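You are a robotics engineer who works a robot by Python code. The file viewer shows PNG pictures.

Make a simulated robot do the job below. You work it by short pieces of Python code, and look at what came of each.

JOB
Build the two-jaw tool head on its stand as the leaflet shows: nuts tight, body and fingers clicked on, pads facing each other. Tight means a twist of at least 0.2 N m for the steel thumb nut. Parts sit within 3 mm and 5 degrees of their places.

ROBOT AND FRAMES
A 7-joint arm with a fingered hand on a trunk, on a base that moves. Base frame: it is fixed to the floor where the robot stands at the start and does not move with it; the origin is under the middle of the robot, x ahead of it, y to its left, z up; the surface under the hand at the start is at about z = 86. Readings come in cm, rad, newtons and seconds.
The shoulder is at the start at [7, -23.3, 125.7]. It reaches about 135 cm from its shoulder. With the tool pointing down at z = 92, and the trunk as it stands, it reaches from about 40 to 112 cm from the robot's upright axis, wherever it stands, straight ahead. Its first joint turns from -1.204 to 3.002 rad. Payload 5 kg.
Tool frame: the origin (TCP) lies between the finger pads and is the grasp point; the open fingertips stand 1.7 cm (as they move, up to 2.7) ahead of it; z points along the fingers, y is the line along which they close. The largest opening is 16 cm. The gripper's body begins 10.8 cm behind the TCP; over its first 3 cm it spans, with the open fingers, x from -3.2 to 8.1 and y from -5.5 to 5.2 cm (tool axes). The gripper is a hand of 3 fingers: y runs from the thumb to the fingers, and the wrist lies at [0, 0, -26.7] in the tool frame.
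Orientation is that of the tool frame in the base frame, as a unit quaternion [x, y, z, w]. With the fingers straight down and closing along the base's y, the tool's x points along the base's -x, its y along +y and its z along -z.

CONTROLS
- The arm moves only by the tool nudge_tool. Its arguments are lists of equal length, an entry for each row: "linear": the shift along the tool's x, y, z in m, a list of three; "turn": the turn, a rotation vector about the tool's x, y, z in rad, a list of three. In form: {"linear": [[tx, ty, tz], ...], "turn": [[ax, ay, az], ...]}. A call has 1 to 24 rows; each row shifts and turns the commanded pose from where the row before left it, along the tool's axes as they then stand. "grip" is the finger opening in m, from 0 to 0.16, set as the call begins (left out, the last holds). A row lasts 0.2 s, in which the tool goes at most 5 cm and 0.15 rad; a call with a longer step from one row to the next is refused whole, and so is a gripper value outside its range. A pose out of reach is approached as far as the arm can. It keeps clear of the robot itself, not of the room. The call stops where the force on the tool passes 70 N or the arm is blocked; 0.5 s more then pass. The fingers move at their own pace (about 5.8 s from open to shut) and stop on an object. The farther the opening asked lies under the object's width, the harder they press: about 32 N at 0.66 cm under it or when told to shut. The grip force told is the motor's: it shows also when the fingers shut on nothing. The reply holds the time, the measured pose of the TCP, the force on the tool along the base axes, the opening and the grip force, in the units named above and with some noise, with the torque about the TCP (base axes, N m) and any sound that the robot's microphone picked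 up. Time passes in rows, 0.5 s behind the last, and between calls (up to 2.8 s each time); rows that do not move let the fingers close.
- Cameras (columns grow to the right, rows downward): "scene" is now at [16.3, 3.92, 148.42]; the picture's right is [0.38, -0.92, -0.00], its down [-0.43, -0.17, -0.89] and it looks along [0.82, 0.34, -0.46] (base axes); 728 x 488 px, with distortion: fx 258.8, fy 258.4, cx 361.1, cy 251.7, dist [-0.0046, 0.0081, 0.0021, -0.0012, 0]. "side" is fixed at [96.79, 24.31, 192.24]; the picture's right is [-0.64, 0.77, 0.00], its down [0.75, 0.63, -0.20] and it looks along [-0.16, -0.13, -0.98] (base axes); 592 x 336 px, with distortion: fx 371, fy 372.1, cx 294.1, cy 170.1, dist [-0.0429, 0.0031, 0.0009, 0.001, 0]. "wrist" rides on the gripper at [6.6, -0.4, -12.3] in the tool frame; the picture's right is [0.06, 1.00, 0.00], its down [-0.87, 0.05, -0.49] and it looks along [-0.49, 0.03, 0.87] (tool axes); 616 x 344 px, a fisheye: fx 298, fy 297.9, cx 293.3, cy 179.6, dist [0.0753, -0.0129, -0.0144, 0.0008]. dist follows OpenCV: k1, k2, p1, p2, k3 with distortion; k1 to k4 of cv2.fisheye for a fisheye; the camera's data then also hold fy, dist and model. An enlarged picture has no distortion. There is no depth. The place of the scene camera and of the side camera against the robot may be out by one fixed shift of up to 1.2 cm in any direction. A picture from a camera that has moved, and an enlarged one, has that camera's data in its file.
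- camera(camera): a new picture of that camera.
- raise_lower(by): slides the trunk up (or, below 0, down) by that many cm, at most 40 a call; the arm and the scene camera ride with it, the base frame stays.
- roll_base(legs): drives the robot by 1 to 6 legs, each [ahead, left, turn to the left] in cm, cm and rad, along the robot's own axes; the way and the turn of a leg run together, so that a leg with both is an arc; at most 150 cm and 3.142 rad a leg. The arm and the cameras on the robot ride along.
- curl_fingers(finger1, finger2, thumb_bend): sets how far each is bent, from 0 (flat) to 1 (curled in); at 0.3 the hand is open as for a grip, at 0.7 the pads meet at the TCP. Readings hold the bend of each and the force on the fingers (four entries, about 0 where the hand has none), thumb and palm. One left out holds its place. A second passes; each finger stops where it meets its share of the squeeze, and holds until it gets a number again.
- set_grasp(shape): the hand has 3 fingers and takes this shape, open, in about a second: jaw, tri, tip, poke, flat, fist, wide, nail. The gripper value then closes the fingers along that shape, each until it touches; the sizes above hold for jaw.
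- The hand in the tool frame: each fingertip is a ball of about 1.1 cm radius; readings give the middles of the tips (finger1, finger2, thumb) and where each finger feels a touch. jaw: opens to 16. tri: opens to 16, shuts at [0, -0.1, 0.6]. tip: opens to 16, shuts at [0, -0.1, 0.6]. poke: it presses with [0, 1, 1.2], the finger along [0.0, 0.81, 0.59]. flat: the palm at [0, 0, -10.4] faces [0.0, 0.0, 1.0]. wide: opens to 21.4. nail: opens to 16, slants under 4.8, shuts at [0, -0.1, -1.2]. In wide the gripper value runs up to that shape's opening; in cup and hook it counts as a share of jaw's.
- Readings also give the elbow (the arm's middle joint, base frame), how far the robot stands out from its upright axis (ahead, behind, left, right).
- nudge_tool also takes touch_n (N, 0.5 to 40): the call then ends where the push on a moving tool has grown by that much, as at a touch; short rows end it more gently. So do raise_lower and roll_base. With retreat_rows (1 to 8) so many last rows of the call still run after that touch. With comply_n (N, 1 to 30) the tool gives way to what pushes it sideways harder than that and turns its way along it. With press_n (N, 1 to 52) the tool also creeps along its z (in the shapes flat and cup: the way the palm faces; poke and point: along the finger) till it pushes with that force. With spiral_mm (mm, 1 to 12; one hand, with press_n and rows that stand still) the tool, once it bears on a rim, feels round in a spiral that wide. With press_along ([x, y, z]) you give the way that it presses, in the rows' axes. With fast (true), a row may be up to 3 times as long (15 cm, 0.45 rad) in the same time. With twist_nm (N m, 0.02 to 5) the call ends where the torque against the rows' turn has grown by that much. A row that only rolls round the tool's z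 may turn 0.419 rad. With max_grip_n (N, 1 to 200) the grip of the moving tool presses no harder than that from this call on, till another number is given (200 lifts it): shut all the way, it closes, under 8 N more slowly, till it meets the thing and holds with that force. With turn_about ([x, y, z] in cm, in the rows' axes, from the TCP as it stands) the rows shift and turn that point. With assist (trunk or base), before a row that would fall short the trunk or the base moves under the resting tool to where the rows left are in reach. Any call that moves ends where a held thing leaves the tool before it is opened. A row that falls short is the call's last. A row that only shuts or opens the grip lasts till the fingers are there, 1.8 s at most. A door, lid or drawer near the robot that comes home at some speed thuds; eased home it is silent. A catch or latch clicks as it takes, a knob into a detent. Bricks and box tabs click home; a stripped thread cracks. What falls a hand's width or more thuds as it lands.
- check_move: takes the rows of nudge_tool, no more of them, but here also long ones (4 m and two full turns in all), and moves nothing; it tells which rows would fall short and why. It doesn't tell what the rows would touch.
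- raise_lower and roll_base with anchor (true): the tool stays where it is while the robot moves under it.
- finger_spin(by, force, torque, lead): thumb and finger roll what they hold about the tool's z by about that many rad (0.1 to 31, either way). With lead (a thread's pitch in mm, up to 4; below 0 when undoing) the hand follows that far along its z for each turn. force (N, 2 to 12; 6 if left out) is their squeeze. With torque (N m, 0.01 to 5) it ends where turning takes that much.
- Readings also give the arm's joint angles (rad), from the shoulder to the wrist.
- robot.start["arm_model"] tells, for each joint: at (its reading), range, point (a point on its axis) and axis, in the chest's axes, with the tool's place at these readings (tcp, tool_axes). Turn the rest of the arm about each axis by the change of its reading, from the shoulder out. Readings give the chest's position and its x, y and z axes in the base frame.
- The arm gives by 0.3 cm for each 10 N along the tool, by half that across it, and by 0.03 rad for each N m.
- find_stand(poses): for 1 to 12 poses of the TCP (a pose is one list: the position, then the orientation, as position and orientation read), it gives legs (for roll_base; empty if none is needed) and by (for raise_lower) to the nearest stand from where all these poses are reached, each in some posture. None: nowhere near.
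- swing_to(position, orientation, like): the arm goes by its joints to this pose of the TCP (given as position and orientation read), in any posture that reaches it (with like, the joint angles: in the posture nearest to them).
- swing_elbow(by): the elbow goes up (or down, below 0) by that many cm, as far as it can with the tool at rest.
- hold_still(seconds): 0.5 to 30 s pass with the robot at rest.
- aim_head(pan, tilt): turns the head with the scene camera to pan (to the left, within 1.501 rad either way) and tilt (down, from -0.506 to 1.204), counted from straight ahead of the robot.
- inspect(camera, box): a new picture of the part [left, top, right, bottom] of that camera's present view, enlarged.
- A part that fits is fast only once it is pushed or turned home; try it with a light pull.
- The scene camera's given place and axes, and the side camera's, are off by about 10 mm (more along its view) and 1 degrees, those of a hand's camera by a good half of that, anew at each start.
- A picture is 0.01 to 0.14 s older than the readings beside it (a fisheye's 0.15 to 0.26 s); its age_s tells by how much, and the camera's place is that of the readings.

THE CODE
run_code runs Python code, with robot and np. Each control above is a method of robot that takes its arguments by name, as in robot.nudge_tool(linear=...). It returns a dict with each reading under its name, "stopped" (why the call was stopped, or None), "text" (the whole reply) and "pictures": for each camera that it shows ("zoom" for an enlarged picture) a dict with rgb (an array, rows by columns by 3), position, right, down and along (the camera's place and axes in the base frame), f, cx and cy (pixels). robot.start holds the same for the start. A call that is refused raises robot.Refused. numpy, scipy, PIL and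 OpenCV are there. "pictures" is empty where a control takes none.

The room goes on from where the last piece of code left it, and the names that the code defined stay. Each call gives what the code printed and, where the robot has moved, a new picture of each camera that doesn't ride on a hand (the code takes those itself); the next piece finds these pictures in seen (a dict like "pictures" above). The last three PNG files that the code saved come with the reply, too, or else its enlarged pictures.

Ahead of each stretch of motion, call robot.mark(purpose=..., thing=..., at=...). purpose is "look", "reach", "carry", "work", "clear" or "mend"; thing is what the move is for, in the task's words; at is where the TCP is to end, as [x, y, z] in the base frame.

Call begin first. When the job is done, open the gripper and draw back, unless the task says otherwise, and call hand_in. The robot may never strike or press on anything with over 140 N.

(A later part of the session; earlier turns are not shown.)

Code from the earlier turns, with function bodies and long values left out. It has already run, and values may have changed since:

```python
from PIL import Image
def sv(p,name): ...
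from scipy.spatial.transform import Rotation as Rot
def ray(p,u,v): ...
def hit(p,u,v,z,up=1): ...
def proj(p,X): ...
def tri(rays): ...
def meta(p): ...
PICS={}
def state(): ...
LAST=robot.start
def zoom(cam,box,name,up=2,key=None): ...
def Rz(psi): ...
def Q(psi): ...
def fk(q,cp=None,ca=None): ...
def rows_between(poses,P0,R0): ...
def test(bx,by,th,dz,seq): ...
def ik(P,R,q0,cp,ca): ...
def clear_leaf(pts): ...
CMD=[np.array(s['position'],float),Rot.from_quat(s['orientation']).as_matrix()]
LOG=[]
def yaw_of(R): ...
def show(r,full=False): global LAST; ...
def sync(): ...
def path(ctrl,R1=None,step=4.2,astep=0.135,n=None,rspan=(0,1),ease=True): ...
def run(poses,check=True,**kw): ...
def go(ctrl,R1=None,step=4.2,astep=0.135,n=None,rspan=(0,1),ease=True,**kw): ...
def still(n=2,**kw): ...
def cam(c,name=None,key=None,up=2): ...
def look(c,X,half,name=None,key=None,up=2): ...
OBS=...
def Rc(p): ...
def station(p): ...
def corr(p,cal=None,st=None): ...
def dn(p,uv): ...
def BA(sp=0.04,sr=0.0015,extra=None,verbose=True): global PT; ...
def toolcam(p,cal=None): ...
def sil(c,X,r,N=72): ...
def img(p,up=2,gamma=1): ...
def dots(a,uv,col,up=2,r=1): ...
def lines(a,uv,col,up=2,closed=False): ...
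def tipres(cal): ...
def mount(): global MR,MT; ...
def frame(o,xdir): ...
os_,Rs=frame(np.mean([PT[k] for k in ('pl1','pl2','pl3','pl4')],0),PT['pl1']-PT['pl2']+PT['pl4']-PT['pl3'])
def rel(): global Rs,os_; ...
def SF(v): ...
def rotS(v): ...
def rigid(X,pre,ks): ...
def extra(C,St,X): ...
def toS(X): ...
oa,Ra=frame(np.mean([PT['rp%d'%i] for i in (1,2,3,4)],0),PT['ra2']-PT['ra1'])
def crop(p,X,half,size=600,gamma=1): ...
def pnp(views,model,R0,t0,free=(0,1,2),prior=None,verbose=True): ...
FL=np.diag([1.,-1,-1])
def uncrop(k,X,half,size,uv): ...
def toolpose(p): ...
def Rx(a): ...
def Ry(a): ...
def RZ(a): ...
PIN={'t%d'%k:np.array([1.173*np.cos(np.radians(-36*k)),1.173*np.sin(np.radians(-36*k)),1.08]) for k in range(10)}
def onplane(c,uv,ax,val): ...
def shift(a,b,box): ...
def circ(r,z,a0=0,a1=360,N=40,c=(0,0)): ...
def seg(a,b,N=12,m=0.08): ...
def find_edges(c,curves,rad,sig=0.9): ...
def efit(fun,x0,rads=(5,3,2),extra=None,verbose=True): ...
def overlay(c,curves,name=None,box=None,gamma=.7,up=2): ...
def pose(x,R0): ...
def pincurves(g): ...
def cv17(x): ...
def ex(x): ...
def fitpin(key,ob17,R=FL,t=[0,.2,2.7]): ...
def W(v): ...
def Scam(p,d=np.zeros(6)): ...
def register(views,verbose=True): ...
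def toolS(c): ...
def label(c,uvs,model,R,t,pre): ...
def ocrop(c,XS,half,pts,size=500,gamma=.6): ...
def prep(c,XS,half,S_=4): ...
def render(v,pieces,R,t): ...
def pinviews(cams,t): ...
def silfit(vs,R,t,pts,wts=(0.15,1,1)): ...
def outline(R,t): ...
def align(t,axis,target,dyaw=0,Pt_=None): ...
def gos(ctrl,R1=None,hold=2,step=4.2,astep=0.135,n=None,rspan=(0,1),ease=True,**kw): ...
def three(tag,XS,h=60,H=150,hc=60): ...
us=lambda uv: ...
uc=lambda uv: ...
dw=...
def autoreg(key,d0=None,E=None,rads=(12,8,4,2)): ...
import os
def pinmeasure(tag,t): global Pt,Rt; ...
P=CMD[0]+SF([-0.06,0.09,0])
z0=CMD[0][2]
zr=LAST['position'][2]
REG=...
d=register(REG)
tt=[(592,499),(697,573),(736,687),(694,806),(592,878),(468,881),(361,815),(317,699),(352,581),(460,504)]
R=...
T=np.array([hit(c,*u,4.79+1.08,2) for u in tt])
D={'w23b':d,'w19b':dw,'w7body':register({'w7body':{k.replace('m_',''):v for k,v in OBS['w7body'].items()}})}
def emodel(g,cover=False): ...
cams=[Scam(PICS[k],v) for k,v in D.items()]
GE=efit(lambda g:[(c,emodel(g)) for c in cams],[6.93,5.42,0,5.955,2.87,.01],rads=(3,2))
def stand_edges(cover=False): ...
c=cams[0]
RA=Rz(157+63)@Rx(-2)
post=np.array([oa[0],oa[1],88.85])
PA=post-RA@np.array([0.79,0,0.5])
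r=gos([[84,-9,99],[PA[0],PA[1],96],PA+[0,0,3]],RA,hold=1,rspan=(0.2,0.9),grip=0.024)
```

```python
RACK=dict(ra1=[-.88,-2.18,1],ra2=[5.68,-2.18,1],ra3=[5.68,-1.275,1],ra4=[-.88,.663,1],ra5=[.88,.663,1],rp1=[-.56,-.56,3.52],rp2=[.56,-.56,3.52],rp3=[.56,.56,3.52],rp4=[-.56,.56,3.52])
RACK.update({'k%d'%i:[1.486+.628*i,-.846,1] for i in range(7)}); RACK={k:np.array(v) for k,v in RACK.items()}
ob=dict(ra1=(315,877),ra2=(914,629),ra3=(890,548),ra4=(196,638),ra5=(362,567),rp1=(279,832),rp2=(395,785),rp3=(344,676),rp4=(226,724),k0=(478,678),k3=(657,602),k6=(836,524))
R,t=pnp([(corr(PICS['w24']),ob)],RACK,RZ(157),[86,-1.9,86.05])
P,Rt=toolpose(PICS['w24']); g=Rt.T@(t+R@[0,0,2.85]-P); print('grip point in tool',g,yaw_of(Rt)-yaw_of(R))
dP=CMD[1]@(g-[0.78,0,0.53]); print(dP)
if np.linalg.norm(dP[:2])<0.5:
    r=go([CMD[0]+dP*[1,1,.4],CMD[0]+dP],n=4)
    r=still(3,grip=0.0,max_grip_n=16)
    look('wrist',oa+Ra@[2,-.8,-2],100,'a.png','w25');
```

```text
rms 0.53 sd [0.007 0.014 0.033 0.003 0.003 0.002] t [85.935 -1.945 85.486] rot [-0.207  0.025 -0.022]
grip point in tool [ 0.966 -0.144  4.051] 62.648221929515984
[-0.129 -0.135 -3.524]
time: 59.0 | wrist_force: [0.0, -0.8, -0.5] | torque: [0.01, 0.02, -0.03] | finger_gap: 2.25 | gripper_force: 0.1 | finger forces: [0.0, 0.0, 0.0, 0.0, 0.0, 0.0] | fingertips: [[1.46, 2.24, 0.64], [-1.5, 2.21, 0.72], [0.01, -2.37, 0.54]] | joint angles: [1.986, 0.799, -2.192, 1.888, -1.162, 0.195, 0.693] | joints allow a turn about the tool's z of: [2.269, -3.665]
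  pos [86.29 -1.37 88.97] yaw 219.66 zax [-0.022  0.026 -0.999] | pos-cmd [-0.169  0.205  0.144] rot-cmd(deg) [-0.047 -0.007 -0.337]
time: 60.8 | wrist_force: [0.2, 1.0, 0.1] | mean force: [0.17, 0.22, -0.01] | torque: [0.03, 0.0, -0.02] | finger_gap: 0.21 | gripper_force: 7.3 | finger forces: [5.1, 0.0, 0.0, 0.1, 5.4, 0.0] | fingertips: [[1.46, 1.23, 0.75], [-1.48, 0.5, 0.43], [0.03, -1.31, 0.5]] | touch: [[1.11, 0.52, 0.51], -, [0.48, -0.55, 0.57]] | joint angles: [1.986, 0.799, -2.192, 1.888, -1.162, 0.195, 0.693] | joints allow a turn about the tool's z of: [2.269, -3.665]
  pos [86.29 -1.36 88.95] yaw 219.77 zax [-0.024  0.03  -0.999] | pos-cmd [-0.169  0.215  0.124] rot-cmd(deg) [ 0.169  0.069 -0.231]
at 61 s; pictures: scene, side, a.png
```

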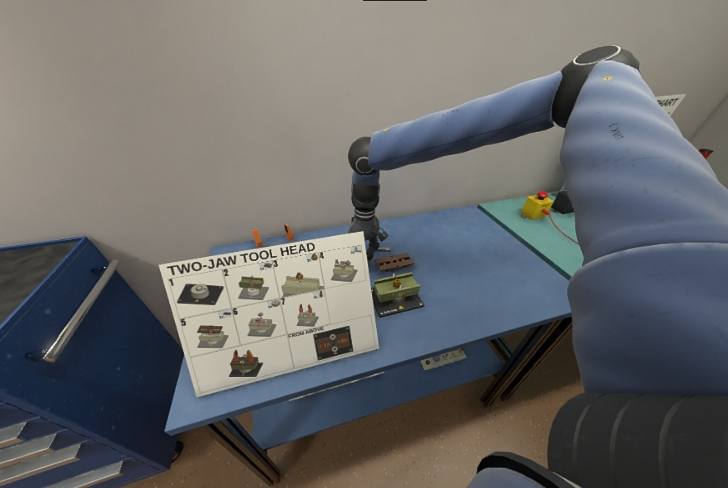

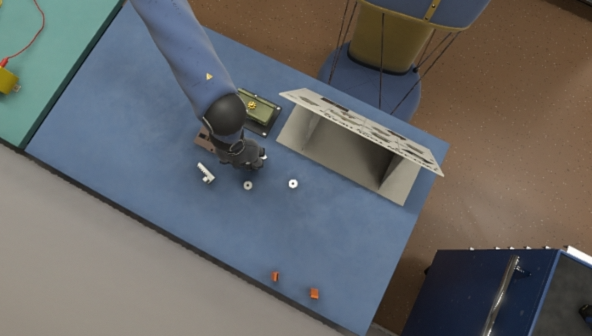

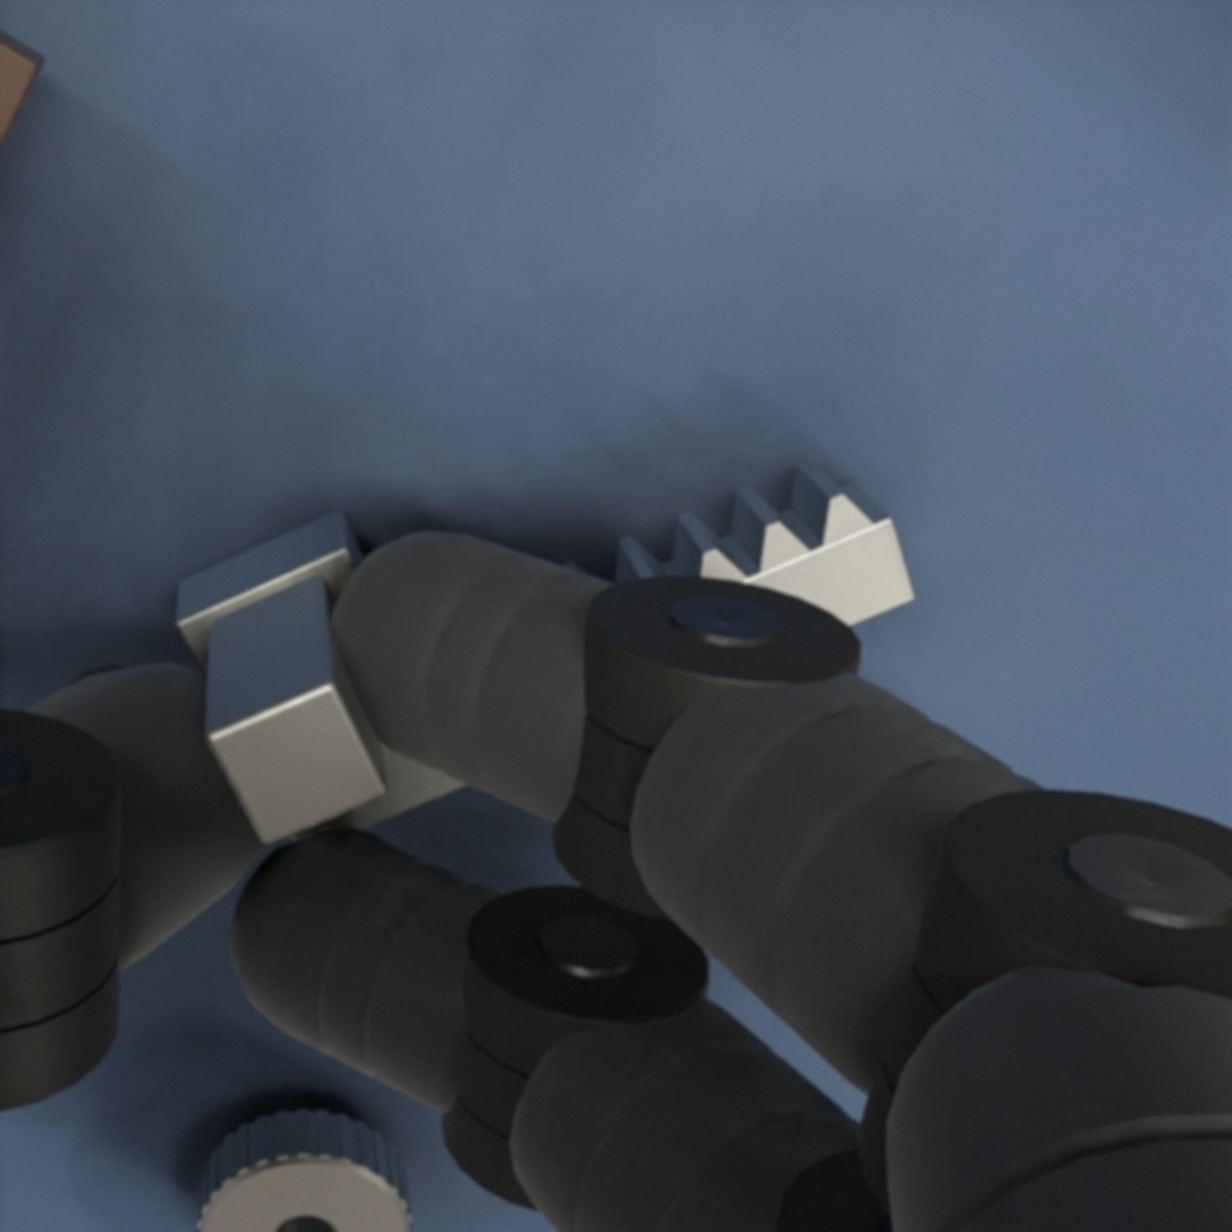

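```python
ob=dict(ra2=(915,597),ra3=(892,518),ra4=(177,624),ra5=(347,548),rp1=(262,845),rp2=(386,792),rp3=(331,683),rp4=(207,738),k4=(710,550),k5=(774,523),k6=(838,495))
Rk,tk=pnp([(toolcam(PICS['w25']),ob)],RACK,FL@RZ(-63),[.8,0,3.3])
for X in LAST['fingertips']+[[1.11,.52,.51],[.48,-.55,.57]]: print(Rk.T@(np.array(X)-tk))
print(LAST['bend'],[ (l['bend'],l['finger_gap']) for l in LOG[-12:]])
```

```text
rms 0.59 sd [0.015 0.01  0.034 0.004 0.004 0.002] t [ 0.971 -0.199  2.811] rot [0.96  2.272 1.337]
[ 1.407 -0.212  2.122]
[-0.642 -2.448  2.4  ]
[-1.515 -0.262  2.258]
[ 0.607 -0.179  2.33 ]
[-0.63  -0.227  2.222]
[0.69, 0.72, 0.69] [([0.71, 0.7, 0.68], 0.49), ([0.71, 0.7, 0.68], 0.34), ([0.71, 0.7, 0.68], 0.34), ([0.72, 0.71, 0.69], 0.04), ([0.72, 0.71, 0.69], 0.04), ([0.72, 0.71, 0.69], 0.04), ([0.72, 0.71, 0.69], 0.03), ([0.72, 0.72, 0.71], 0.03), ([0.63, 0.62, 0.63], 2.99), ([0.64, 0.64, 0.64], 2.25), ([0.64, 0.64, 0.64], 2.25), ([0.69, 0.72, 0.69], 0.21)]
at 61 s; pictures: none, as the robot has not moved
```

```python
robot.mark(purpose='carry',thing='first rack',at=W([3.73,0,7.8]).tolist())
r=run([(CMD[0]+[0,0,d],CMD[1]) for d in (0.25,0.6,1.0,1.3,1.3,1.3)])
look('wrist',oa+Ra@[2,-.8,-.7],100,'a.png','w26',up=1);
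def rackcurves(vis='post head tail'):
    K=RACK;E=[]
    if 'post' in vis: E+=[seg(K['rp%d'%i],K['rp%d'%(i%4+1)],12) for i in (1,2,3,4)]
    if 'head' in vis: E+=[seg(K['ra4'],K['ra5'],16)]
    if 'tail' in vis:
        E+=[seg(K['ra2'],K['ra3'],10),seg(K['ra2'],K['ra2']-[.6,0,0],8)]
        for i in (5,6):
            x=K['k%d'%i][0]; E+=[seg([x+s_*.055,-.846,1],[x+s_*.26,-1.27,1],6,.15) for s_ in (1,-1)]
    return E
def rackfit(key,R,t,E=None,rads=(8,4,2)):
    c=toolcam(PICS[key]); E=E or rackcurves()
    def cv(x):
        R_,t_=pose(x,R); return [X@R_.T+t_ for X in E]
    x=efit(lambda x:[(c,cv(x))],np.r_[t,0,0,0],rads=rads); R_,t_=pose(x,R); print(key,t_,np.degrees(x[3:])); return R_,t_
rackfit('w25',Rk,tk); Rk2,tk2=rackfit('w26',Rk,tk)
```

```text
time: 62.5 | wrist_force: [-0.8, 0.4, -0.6] | mean force: [0.19, -0.13, -0.77] | torque: [-0.02, -0.04, -0.03] | finger_gap: 0.02 | gripper_force: 16.1 | finger forces: [12.2, 0.0, 0.1, 0.0, 13.7, 0.0] | fingertips: [[1.46, 1.23, 0.75], [-1.54, 0.22, 0.31], [0.07, -1.09, 0.36]] | touch: [[1.16, 0.69, 0.61], -, [0.29, -0.35, 0.59]] | joint angles: [2.002, 0.805, -2.183, 1.892, -1.178, 0.208, 0.693] | joints allow a turn about the tool's z of: [2.269, -3.665]
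  pos [86.49 -1.43 90.22] yaw 219.88 zax [-0.022  0.03  -0.999] | pos-cmd [0.031 0.145 0.094] rot-cmd(deg) [ 0.209 -0.04  -0.125]
   efit med 0.12 inl 106/106
w25 [ 1.032 -0.278  2.567] [-0.398  1.615 -0.427]
   efit med 0.12 inl 104/106
w26 [ 0.968 -0.469  2.393] [1.091 8.668 2.765]
at 62 s; pictures: scene, side, a.png
```

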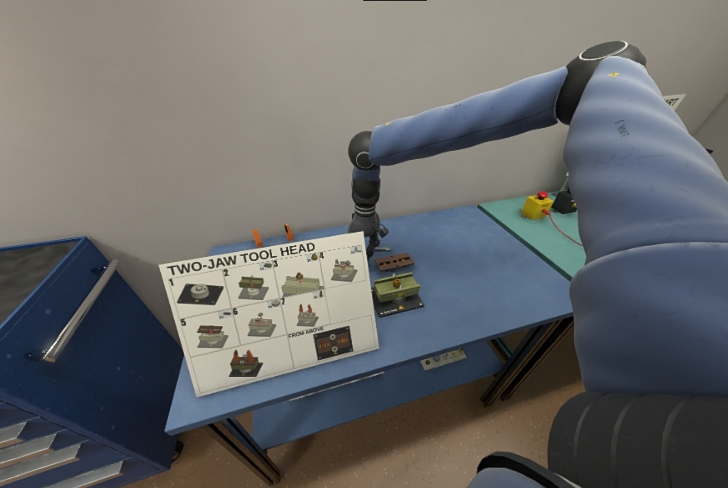

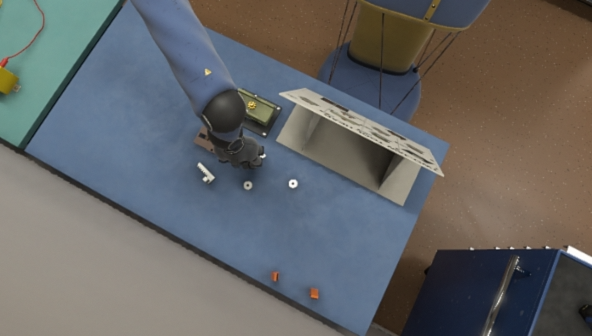

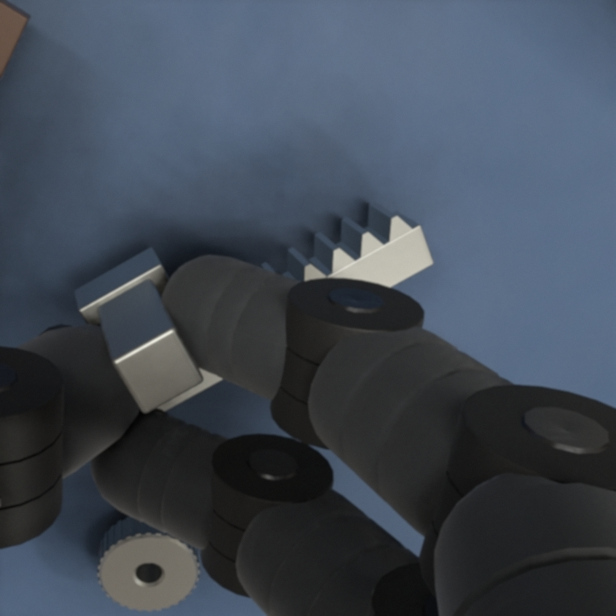

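```python
def rackmodel(g,teeth=(5,6),bar=.6,full=False):
    hw,zt,yh,xt,yb,w0,w1,x0=g; cs=[(-hw,-hw,zt),(hw,-hw,zt),(hw,hw,zt),(-hw,hw,zt)]
    E=[seg(cs[i],cs[(i+1)%4],12) for i in range(4)]+[seg([-.88,yh,1],[.88,yh,1],16),seg([xt,yb,1],[xt,-1.275,1],10),seg([xt,yb,1],[xt-bar,yb,1],int(8+4*bar))]
    for i in teeth:
        x=x0+.6283*i; E+=[seg([x+s_*w0,-.846,1],[x+s_*w1,-1.27,1],6,.15) for s_ in (1,-1)]
    if full: E+=[seg([-.88,yb,1],[.7,yb,1],10)]
    return E
vw=[(corr(PICS['w24']),np.array([85.935,-1.945,85.486])),(corr(PICS['w1rackA']),np.array([85.972,-1.934,86.047]))]
def fun(x):
    out=[]
    for i,(c,t0) in enumerate(vw):
        R_,t_=pose(x[8+6*i:14+6*i],RZ(157)); out.append((c,[X@R_.T+t_+t0 for X in rackmodel(x[:8],range(7),2,True)]))
    return out
g0=np.array([.57,3.52,.665,5.68,-2.18,.055,.26,1.486])
x=efit(fun,np.r_[g0,np.zeros(12)],rads=(3,2,2),extra=lambda x:np.r_[(x[:8]-g0)/.03,x[11:13]/.003,x[17:19]/.003]); print(x); GR=x[:8]
Rk,tk=rackfit('w25',Rk,tk,rackmodel(GR)); Rk2,tk2=rackfit('w26',Rk2,tk2,rackmodel(GR))
R1=Rs@RZ(180)@Rk2.T; P=W([3.73,-0.05,7.95])-R1@tk2; print(P,yaw_of(R1),R1[:,2])
r=gos([CMD[0]+[0,0,7.5],[82,-12,99],[P[0],P[1],99],P],R1,hold=3,step=3.5,rspan=(0.1,0.85))
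three('27',[2,0.5,9],h=100,hc=110)
```

```text
efit med 0.11 inl 369/380
[ 0.569  3.527  0.668  5.679 -2.195  0.062  0.255  1.489  0.005 -0.017 -0.02   0.001  0.002 -0.002  0.018  0.017 -0.045 -0.    -0.001 -0.001]
   efit med 0.09 inl 108/108
w25 [ 0.991 -0.236  2.742] [-0.051  0.682 -0.179]
   efit med 0.20 inl 105/108
w26 [ 0.926 -0.426  2.595] [ 0.444 -0.413  0.132]
[ 74.725 -14.207  97.248] 160.95348453038557 [ 0.011  0.187 -0.982]
time: 65.6 | wrist_force: [0.1, 0.1, -1.1] | mean force: [-0.01, 0.34, -1.31] | torque: [-0.03, -0.01, 0.0] | finger_gap: 0.02 | gripper_force: 15.5 | finger forces: [12.6, 0.1, 0.0, 0.0, 13.9, 0.0] | fingertips: [[1.46, 1.23, 0.75], [-1.56, 0.12, 0.33], [0.07, -1.09, 0.36]] | touch: [[1.05, 0.59, 0.56], -, [0.27, -0.44, 0.54]] | joint angles: [2.171, 1.251, -2.105, 2.251, -1.304, 0.19, 1.679] | joints allow a turn about the tool's z of: [1.222, -4.538]
  pos [ 74.51 -13.9   97.3 ] yaw 160.83 zax [ 0.014  0.189 -0.982] | pos-cmd [-0.215  0.307  0.052] rot-cmd(deg) [ 0.127 -0.156 -0.135]
at 66 s; pictures: scene, side, a.png, b.png, c.png
```

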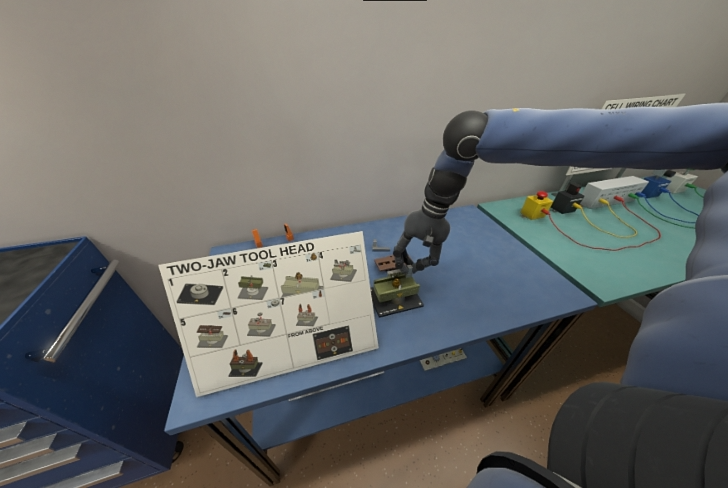

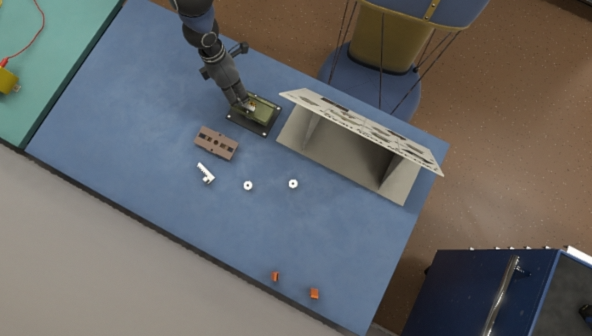

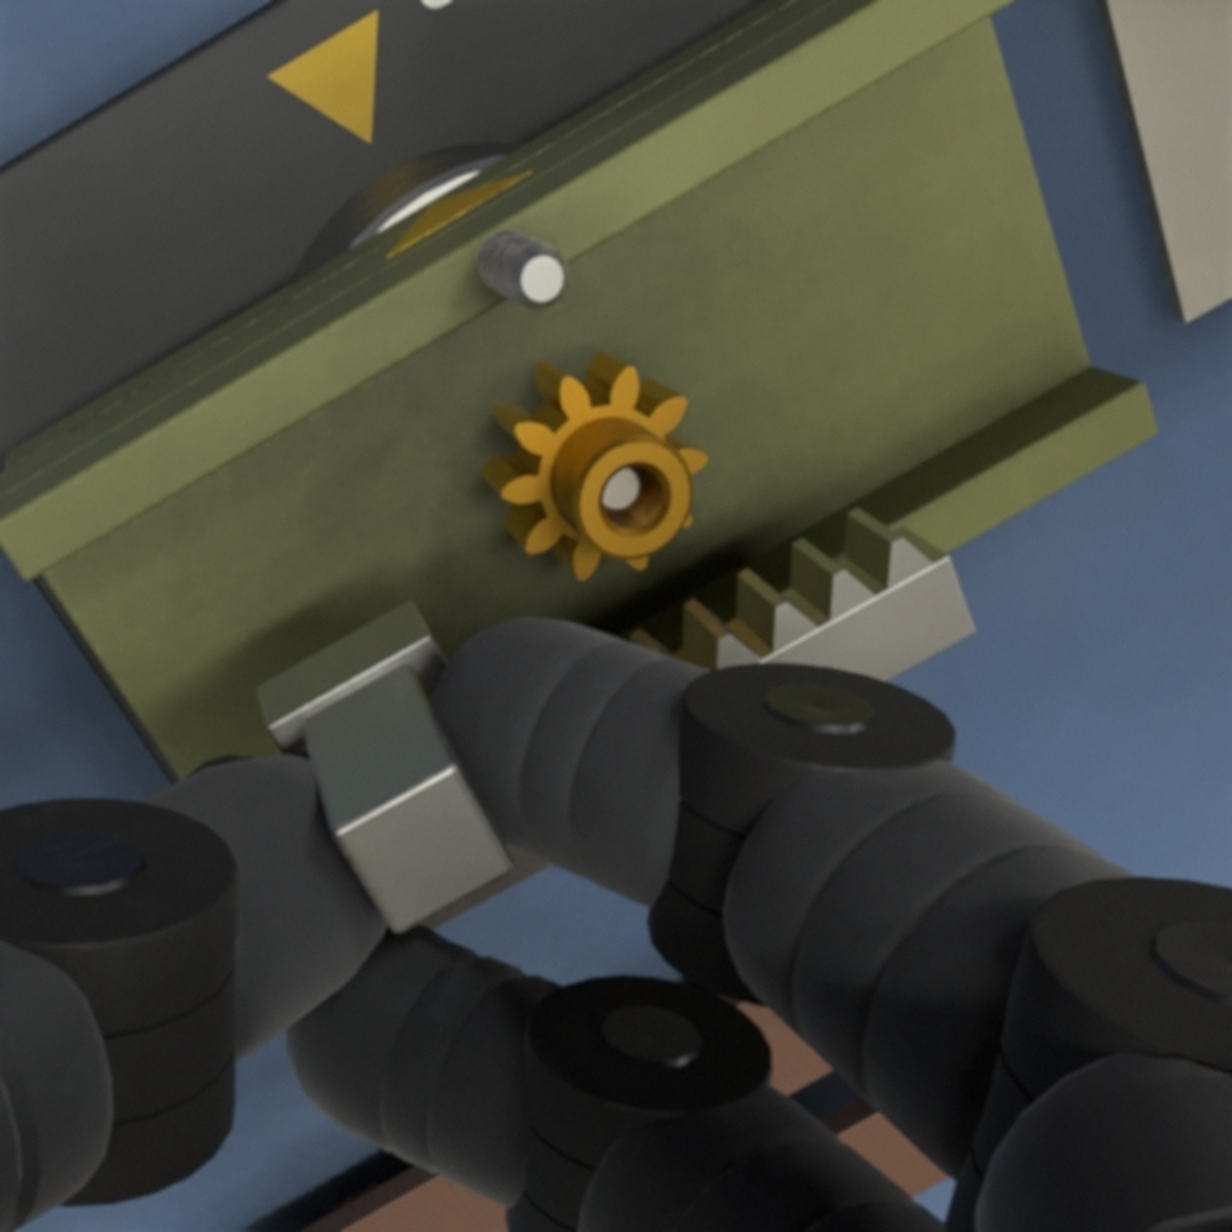

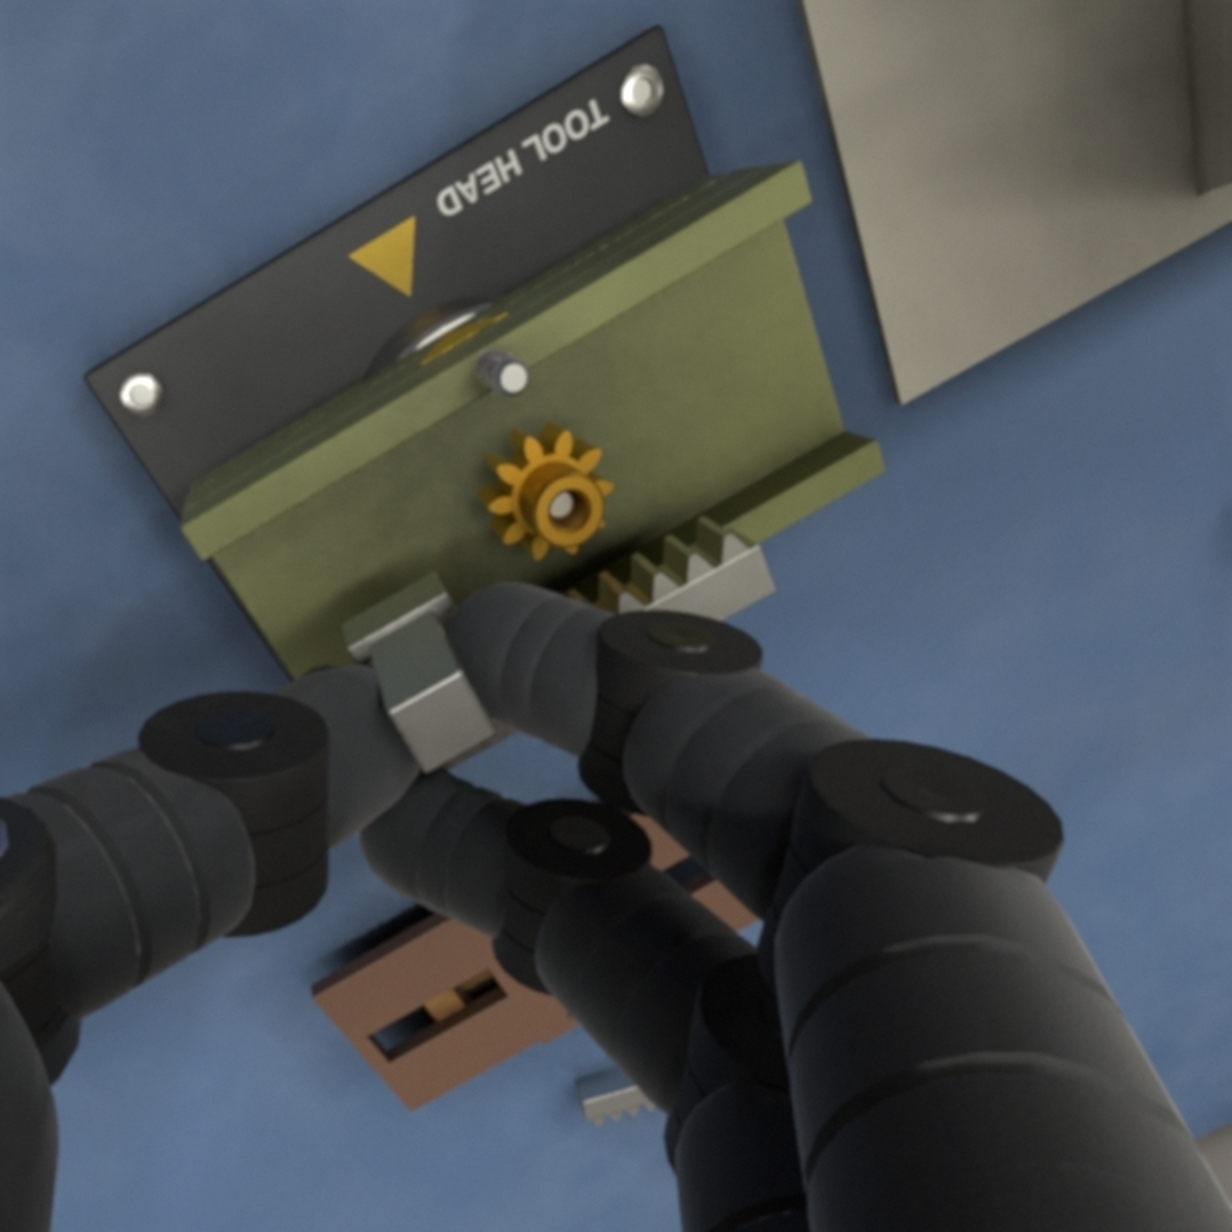

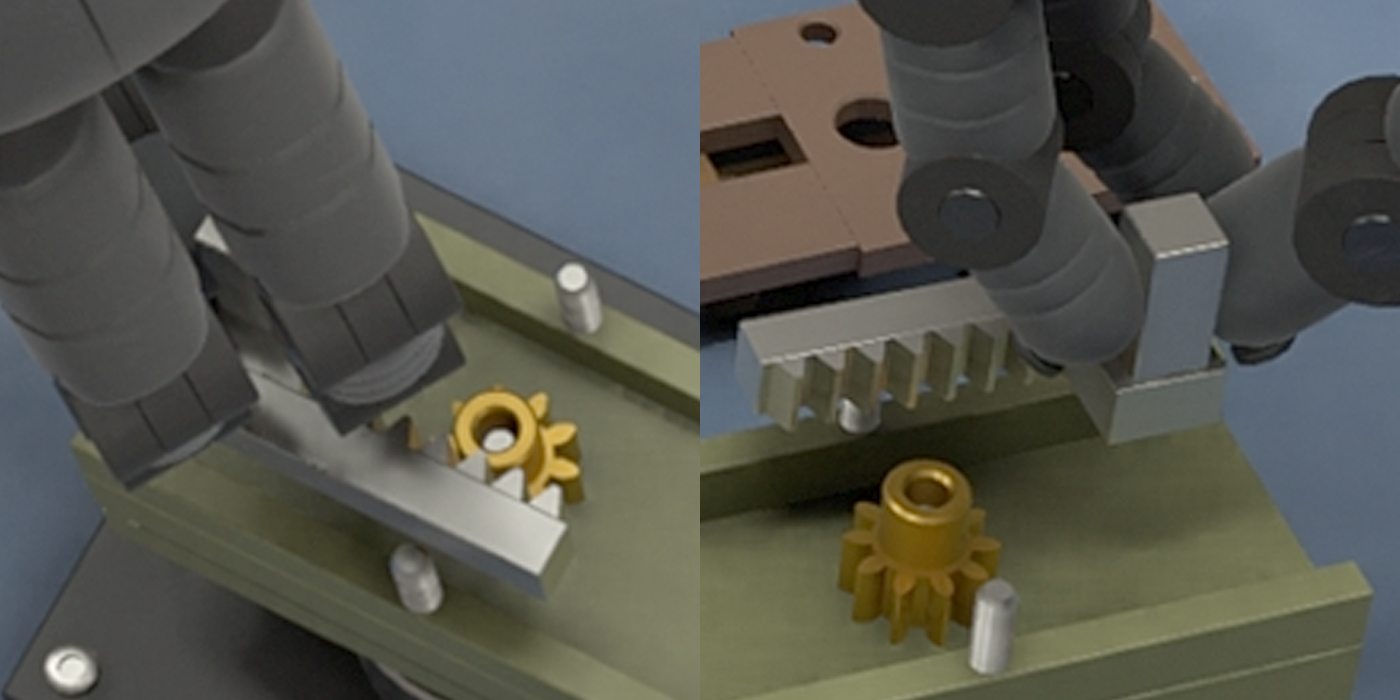

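```python
X=W([2,.5,9]); us=lambda uv:uncrop('s27',X,110,700,uv); uc=lambda uv:uncrop('c27',X,110,700,uv)
M=lambda f,d:{k:f(v) for k,v in d.items()}
dw=register({'w27b':dict(pl1=(85,378),pl2=(662,29),sc1=(141,393),sc2=(643,90),b1=(182,526),b2=(800,163),b3=(885,468),cBR=(412,1110),cFR=(313,994)),'w27':dict(studF=(542,278),b3=(1158,429))}); da=autoreg('w27b')
ds=register({'s27':M(us,dict(studF=(572,276),studB=(408,556),sc4=(71,665)))}); dc=register({'c27':M(uc,dict(studF=(299,592),b1=(672,594)))})
print(toolS(Scam(PICS['w27'],dw))[0],toolS(Scam(PICS['w27'],da))[0],toS(LAST['position']),toS(CMD[0]))
cw,cs_,cc=Scam(PICS['w27'],(dw+da)/2),Scam(PICS['s27'],ds),Scam(PICS['c27'],dc); Pt,Rt=toolS(cw)
V=[(cw,dict(ra2=(976,629),ra3=(949,558),ra4=(269,728),ra5=(432,635),rp1=(396,934),rp2=(513,868),rp3=(454,765),rp4=(335,832),k4=(780,603),k5=(840,571),k6=(899,539))),
(cs_,M(us,dict(ra2=(539,574),ra3=(566,526),k6=(553,487),k5=(516,471),k4=(479,454)))),
(cc,M(uc,dict(ra2=(38,320),ra3=(56,364),rp1=(499,193),rp2=(424,205),rp3=(452,255),rp4=(527,242),ra5=(414,387),ra4=(527,366))))]
for k in ('rp1','rp2','rp3','rp4'): RACK[k]=np.r_[np.sign(RACK[k][:2])*.57,3.527]
RACK['ra1'][1]=RACK['ra2'][1]=-2.193
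pnp(V[:1],RACK,RZ(180),[3.7,0,8]);pnp(V[1:],RACK,RZ(180),[3.7,0,8]);R,t=pnp(V,RACK,RZ(180),[3.7,0,8])
Rk3,tk3=rackfit('w27',Rk2,tk2,rackmodel(GR)); print(Pt+Rt@tk3,np.degrees(Rot.from_matrix(RZ(180).T@Rt@Rk3).as_rotvec()))
HR,Ht=Rt.T@R,Rt.T@(t-Pt)
tt=dict(t9=(567,376),t8=(631,366),t7=(684,398),t6=(709,459),t4=(643,568),t3=(582,580),t2=(528,550),t1=(502,492),t0=(516,428))
pnp([(cw,{**tt,'hub':(636,498)})],PIN,RZ(303),[0,0,4.8],free=(2,),prior=lambda R,t:(t[2]-4.79)/.01);
```

```text
reg ['w27b', 'w27'] [-0.098 -0.006 -0.028] [-0.126  0.02  -0.019] rms 0.79
   reg ['s27'] [-0.029  0.003  0.006] [ 0.014  0.008 -0.017] rms 0.31
   reg ['c27'] [-0.028 -0.016  0.004] [-0.02   0.02   0.001] rms 0.36
[ 4.128  0.922 10.649] [ 4.107  0.914 10.601] [ 3.973  0.686 10.58 ] [ 4.318  0.833 10.528]
   rms 0.76 sd [0.009 0.019 0.036 0.004 0.003 0.002] t [3.428 0.168 7.74 ] rot [ 0.309 -1.744  0.287]
   rms 0.63 sd [0.015 0.05  0.048 0.013 0.01  0.009] t [3.464 0.237 7.848] rot [-1.585 -0.67   0.395]
   rms 0.83 sd [0.005 0.013 0.015 0.004 0.002 0.002] t [3.443 0.153 7.801] rot [ 0.102 -1.38   0.167]
   efit med 0.24 inl 102/108
w27 [ 0.898 -0.373  2.826] [ 0.661 -1.304  0.337]
[3.456 0.115 7.824] [ 0.351 -1.269  0.126]
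   rms 42.95 sd [0.004 0.006 0.01  0.004] t [ 0.057 -0.019  4.503] rot [  0.      0.    177.187]
at 66 s; pictures: none, as the robot has not moved
```

```python
t=np.array([3.445,0.14,7.81]); R=RZ(180)@Rot.from_rotvec(np.radians([.2,-1.3,.15])).as_matrix(); HR,Ht=Rt.T@R,Rt.T@(t-Pt)
P,R1=align(t,R[:,2],[3.72,-0.09,7.65],dyaw=-0.15)
r=run([(P+[0,0,-d],R1) for d in (0,0.1,0.45,0.85,1.2,1.4,1.4,1.4,1.4)],touch_n=3)
def rackmeasure(tag,XS,E=None,hc=80):
    global Pt,Rt,Rk3,tk3
    three(tag,XS,h=100,hc=hc); os.remove('b.png'); Image.open('a.png').resize((900,900),Image.LANCZOS).save('a.png')
    cw=Scam(PICS['w'+tag],autoreg('w%sb'%tag)); Pt,Rt=toolS(cw); print('vision',Pt,'read',toS(LAST['position']),'cmd',toS(CMD[0]))
    Rk3,tk3=rackfit('w'+tag,Rk3,tk3,E or rackmodel(GR))
    for R_,t_ in ((Rk3,tk3),(HR,Ht)):
        R=Rt@R_; t=Pt+Rt@t_; print('rack',t,'at pinion',t+R@[3.685,-1,0],'back corners',t+R@[-.88,-2.195,0],t+R@[5.68,-2.195,0],'yaw %.2f'%yaw_of(R),R[:,2])
    return cw,R,t
cw,R,t=rackmeasure('28',[2,.5,7])
```

```text
time: 67.6 | wrist_force: [-0.6, 0.7, -1.4] | mean force: [0.11, 0.18, -1.37] | torque: [0.01, -0.01, -0.01] | finger_gap: 0.03 | gripper_force: 15.9 | finger forces: [13.0, 0.1, 0.1, 0.0, 14.5, 0.0] | fingertips: [[1.46, 1.23, 0.75], [-1.56, 0.12, 0.33], [0.07, -1.09, 0.36]] | touch: [[1.17, 0.59, 0.61], -, [0.27, -0.46, 0.48]] | joint angles: [2.147, 1.25, -2.11, 2.258, -1.3, 0.155, 1.681] | joints allow a turn about the tool's z of: [1.222, -4.712]
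  pos [ 74.37 -14.45  95.81] yaw 160.76 zax [ 0.021  0.17  -0.985] | pos-cmd [-0.162  0.016  0.104] rot-cmd(deg) [ 0.239 -0.083 -0.007]
vision [4.406 0.631 9.139] read [4.483 0.436 9.09 ] cmd [4.531 0.591 8.985]
   efit med 0.31 inl 102/108
w28 [ 0.928 -0.391  2.753] [ 0.048 -0.31   0.169]
rack [ 3.806 -0.195  6.391] at pinion [0.115 0.783 6.426] back corners [4.672 2.006 6.38 ] [-1.887  1.965  6.444] yaw 180.35 [0.01  0.001 1.   ]
rack [ 3.784 -0.13   6.307] at pinion [0.096 0.857 6.328] back corners [4.656 2.068 6.309] [-1.904  2.044  6.341] yaw 180.21 [ 0.005 -0.003  1.   ]
at 68 s; pictures: scene, side, c.png, a.png
```

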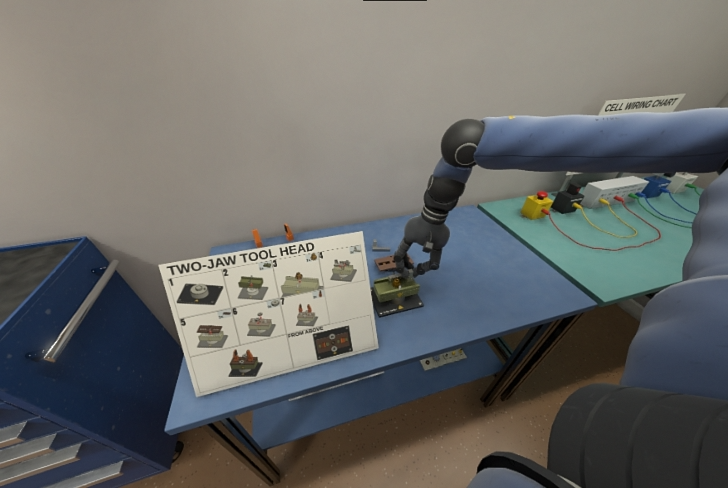

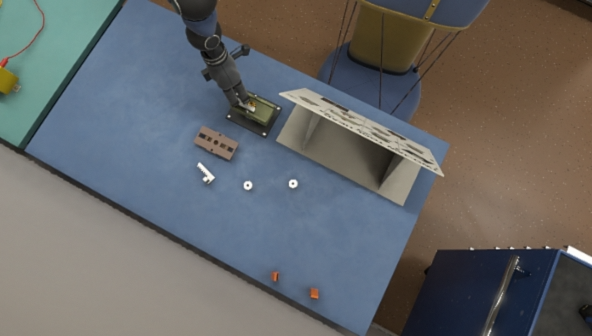

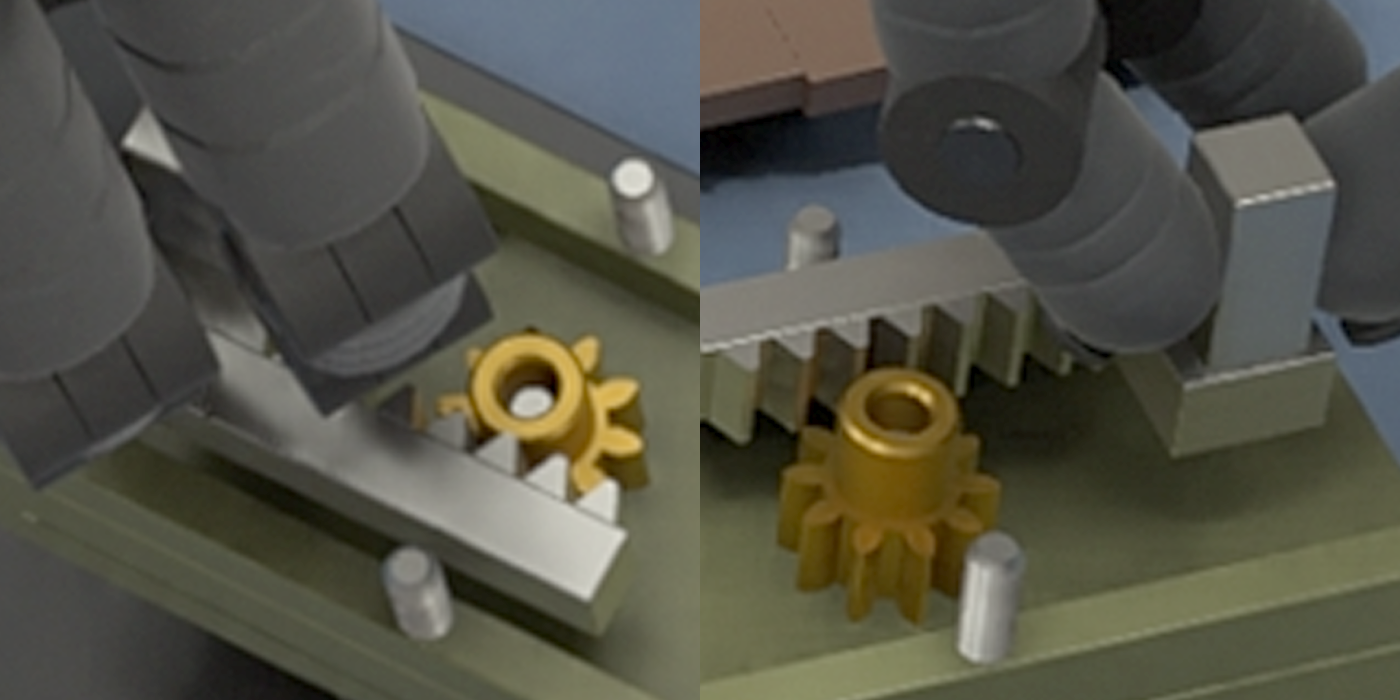

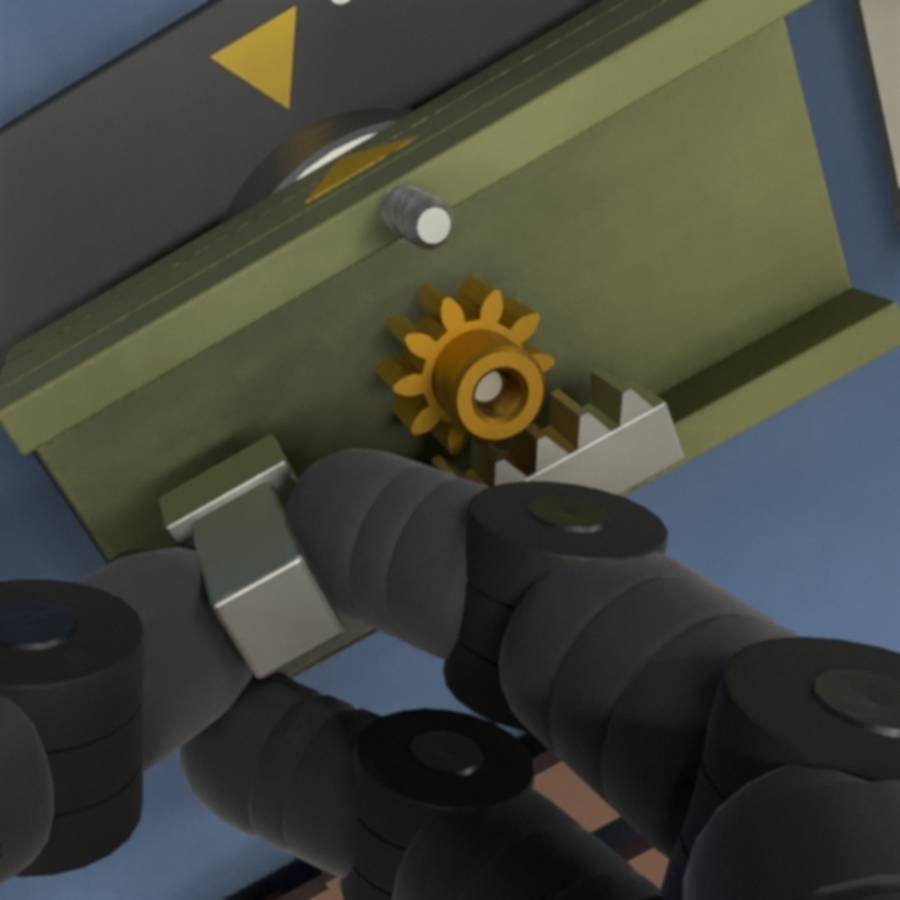

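```python
X=W([2,.5,7]); us=lambda uv:uncrop('s28',X,80,700,uv); uc=lambda uv:uncrop('c28',X,80,700,uv); uw=lambda uv:tuple((np.array(uv)+.5)*1232/900-.5)
ds=register({'s28':M(us,dict(studF=(631,176),studB=(407,564)))}); dc=register({'c28':M(uc,dict(studF=(296,548),studB=(116,221)))})
cs_,cc=Scam(PICS['s28'],ds),Scam(PICS['c28'],dc)
print('studF by wrist',hit(cw,*uw((433.5,225)),7.51,2))
V=[(cw,M(uw,dict(ra2=(684,456),ra3=(665,404),ra4=(168,528),ra5=(287,461),rp1=(260,679),rp2=(346,630),rp3=(302,555),rp4=(216,604),k6=(628,390),k5=(585,413),k4=(542,437)))),
(cs_,M(us,dict(ra2=(590,598),ra3=(627,533),k6=(609,480),k5=(559,457),k4=(507,434)))),
(cc,M(uc,dict(rp1=(596,114),rp2=(492,132),rp3=(532,201),rp4=(635,183),ra5=(479,383),ra4=(634,354))))]
pnp(V[1:],RACK,RZ(180),[3.7,0,6.3]);R,t=pnp(V,RACK,RZ(180),[3.7,0,6.3]); print(t+R@[3.685,-1,0],t+R@[-.88,-2.195,0],t+R@[5.68,-2.195,0])
Rg,tg=pnp([(cw,M(uw,dict(t1=(447,297),t2=(495,290),t3=(538,315),t4=(555,362),t7=(457,452),t8=(414,430),t9=(394,387),t0=(405,337),hub=(501,393)))),(cs_,dict(hub=us((526,387)))),(cc,dict(hub=uc((199,412))))],PIN,RZ(303),[0,0,4.8],free=(2,)); print(tg+Rg@PIN['t6']/1.173,tg+Rg@PIN['t1']/1.173)
```

```text
reg ['s28'] [-0.01  -0.002 -0.007] [ 0.003  0.027 -0.01 ] rms 0.11
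   reg ['c28'] [-0.017 -0.016 -0.01 ] [-0.02   0.026  0.017] rms 0.18
studF by wrist [ 0.026 -2.546  7.51 ]
   rms 0.56 sd [0.027 0.053 0.06  0.014 0.011 0.011] t [ 3.716 -0.149  6.407] rot [-0.513 -1.355 -0.082]
   rms 0.79 sd [0.005 0.013 0.016 0.004 0.002 0.002] t [ 3.781 -0.146  6.352] rot [-0.257 -0.477  0.32 ]
[0.091 0.833 6.387] [4.649 2.054 6.355] [-1.911  2.017  6.409]
   rms 0.90 sd [0.006 0.011 0.026 0.004] t [-0.005  0.007  4.868] rot [0.    0.    0.537]
[0.038 1.006 5.789] [-0.048 -0.992  5.789]
at 68 s; pictures: none, as the robot has not moved
```

```python
pm=t+R@[3.685,-1,0]
P,R1=align(pm,R[:,2],pm+[-0.04,0.135,0],dyaw=-0.27); z0=CMD[0][2]; zr=LAST['position'][2]
r=run([(P+[0,0,-d],R1) for d in (0.08,0.18,0.28,0.38,0.48,0.6,0.75,0.95,1.15,1.3,1.3,1.3)],touch_n=2.5)
if r['stopped']: CMD[0][2]=z0+r['position'][2]-zr; still(2)
cw,R,t=rackmeasure('29',[2,.5,6.5])
```

```text
time: 70.2 | wrist_force: [-0.9, -0.5, -0.5] | mean force: [0.1, -0.03, -1.47] | torque: [0.02, 0.02, 0.0] | finger_gap: 0.03 | gripper_force: 15.6 | finger forces: [12.5, 0.1, 0.0, 0.0, 13.8, 0.0] | fingertips: [[1.46, 1.23, 0.75], [-1.56, 0.12, 0.33], [0.04, -1.24, 0.36]] | touch: [[1.13, 0.62, 0.6], -, [0.42, -0.39, 0.48]] | joint angles: [2.143, 1.239, -2.14, 2.253, -1.281, 0.138, 1.688] | joints allow a turn about the tool's z of: [1.222, -4.712]
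  pos [ 74.56 -14.41  94.56] yaw 160.29 zax [ 0.022  0.162 -0.987] | pos-cmd [-0.083 -0.033  0.118] rot-cmd(deg) [ 0.287 -0.234 -0.194]
vision [4.439 0.801 7.95 ] read [4.483 0.63  7.84 ] cmd [4.467 0.718 7.722]
   efit med 0.25 inl 102/108
w29 [ 0.969 -0.387  2.728] [ 0.044 -1.2    0.011]
rack [ 3.84  -0.065  5.226] at pinion [0.158 0.944 5.295] back corners [4.725 2.128 5.196] [-1.833  2.145  5.328] yaw 179.85 [0.02  0.005 1.   ]
rack [3.84  0.034 5.116] at pinion [0.16  1.053 5.093] back corners [4.731 2.225 5.118] [-1.829  2.258  5.081] yaw 179.71 [-0.006  0.001  1.   ]
at 70 s; pictures: scene, side, c.png, a.png
```

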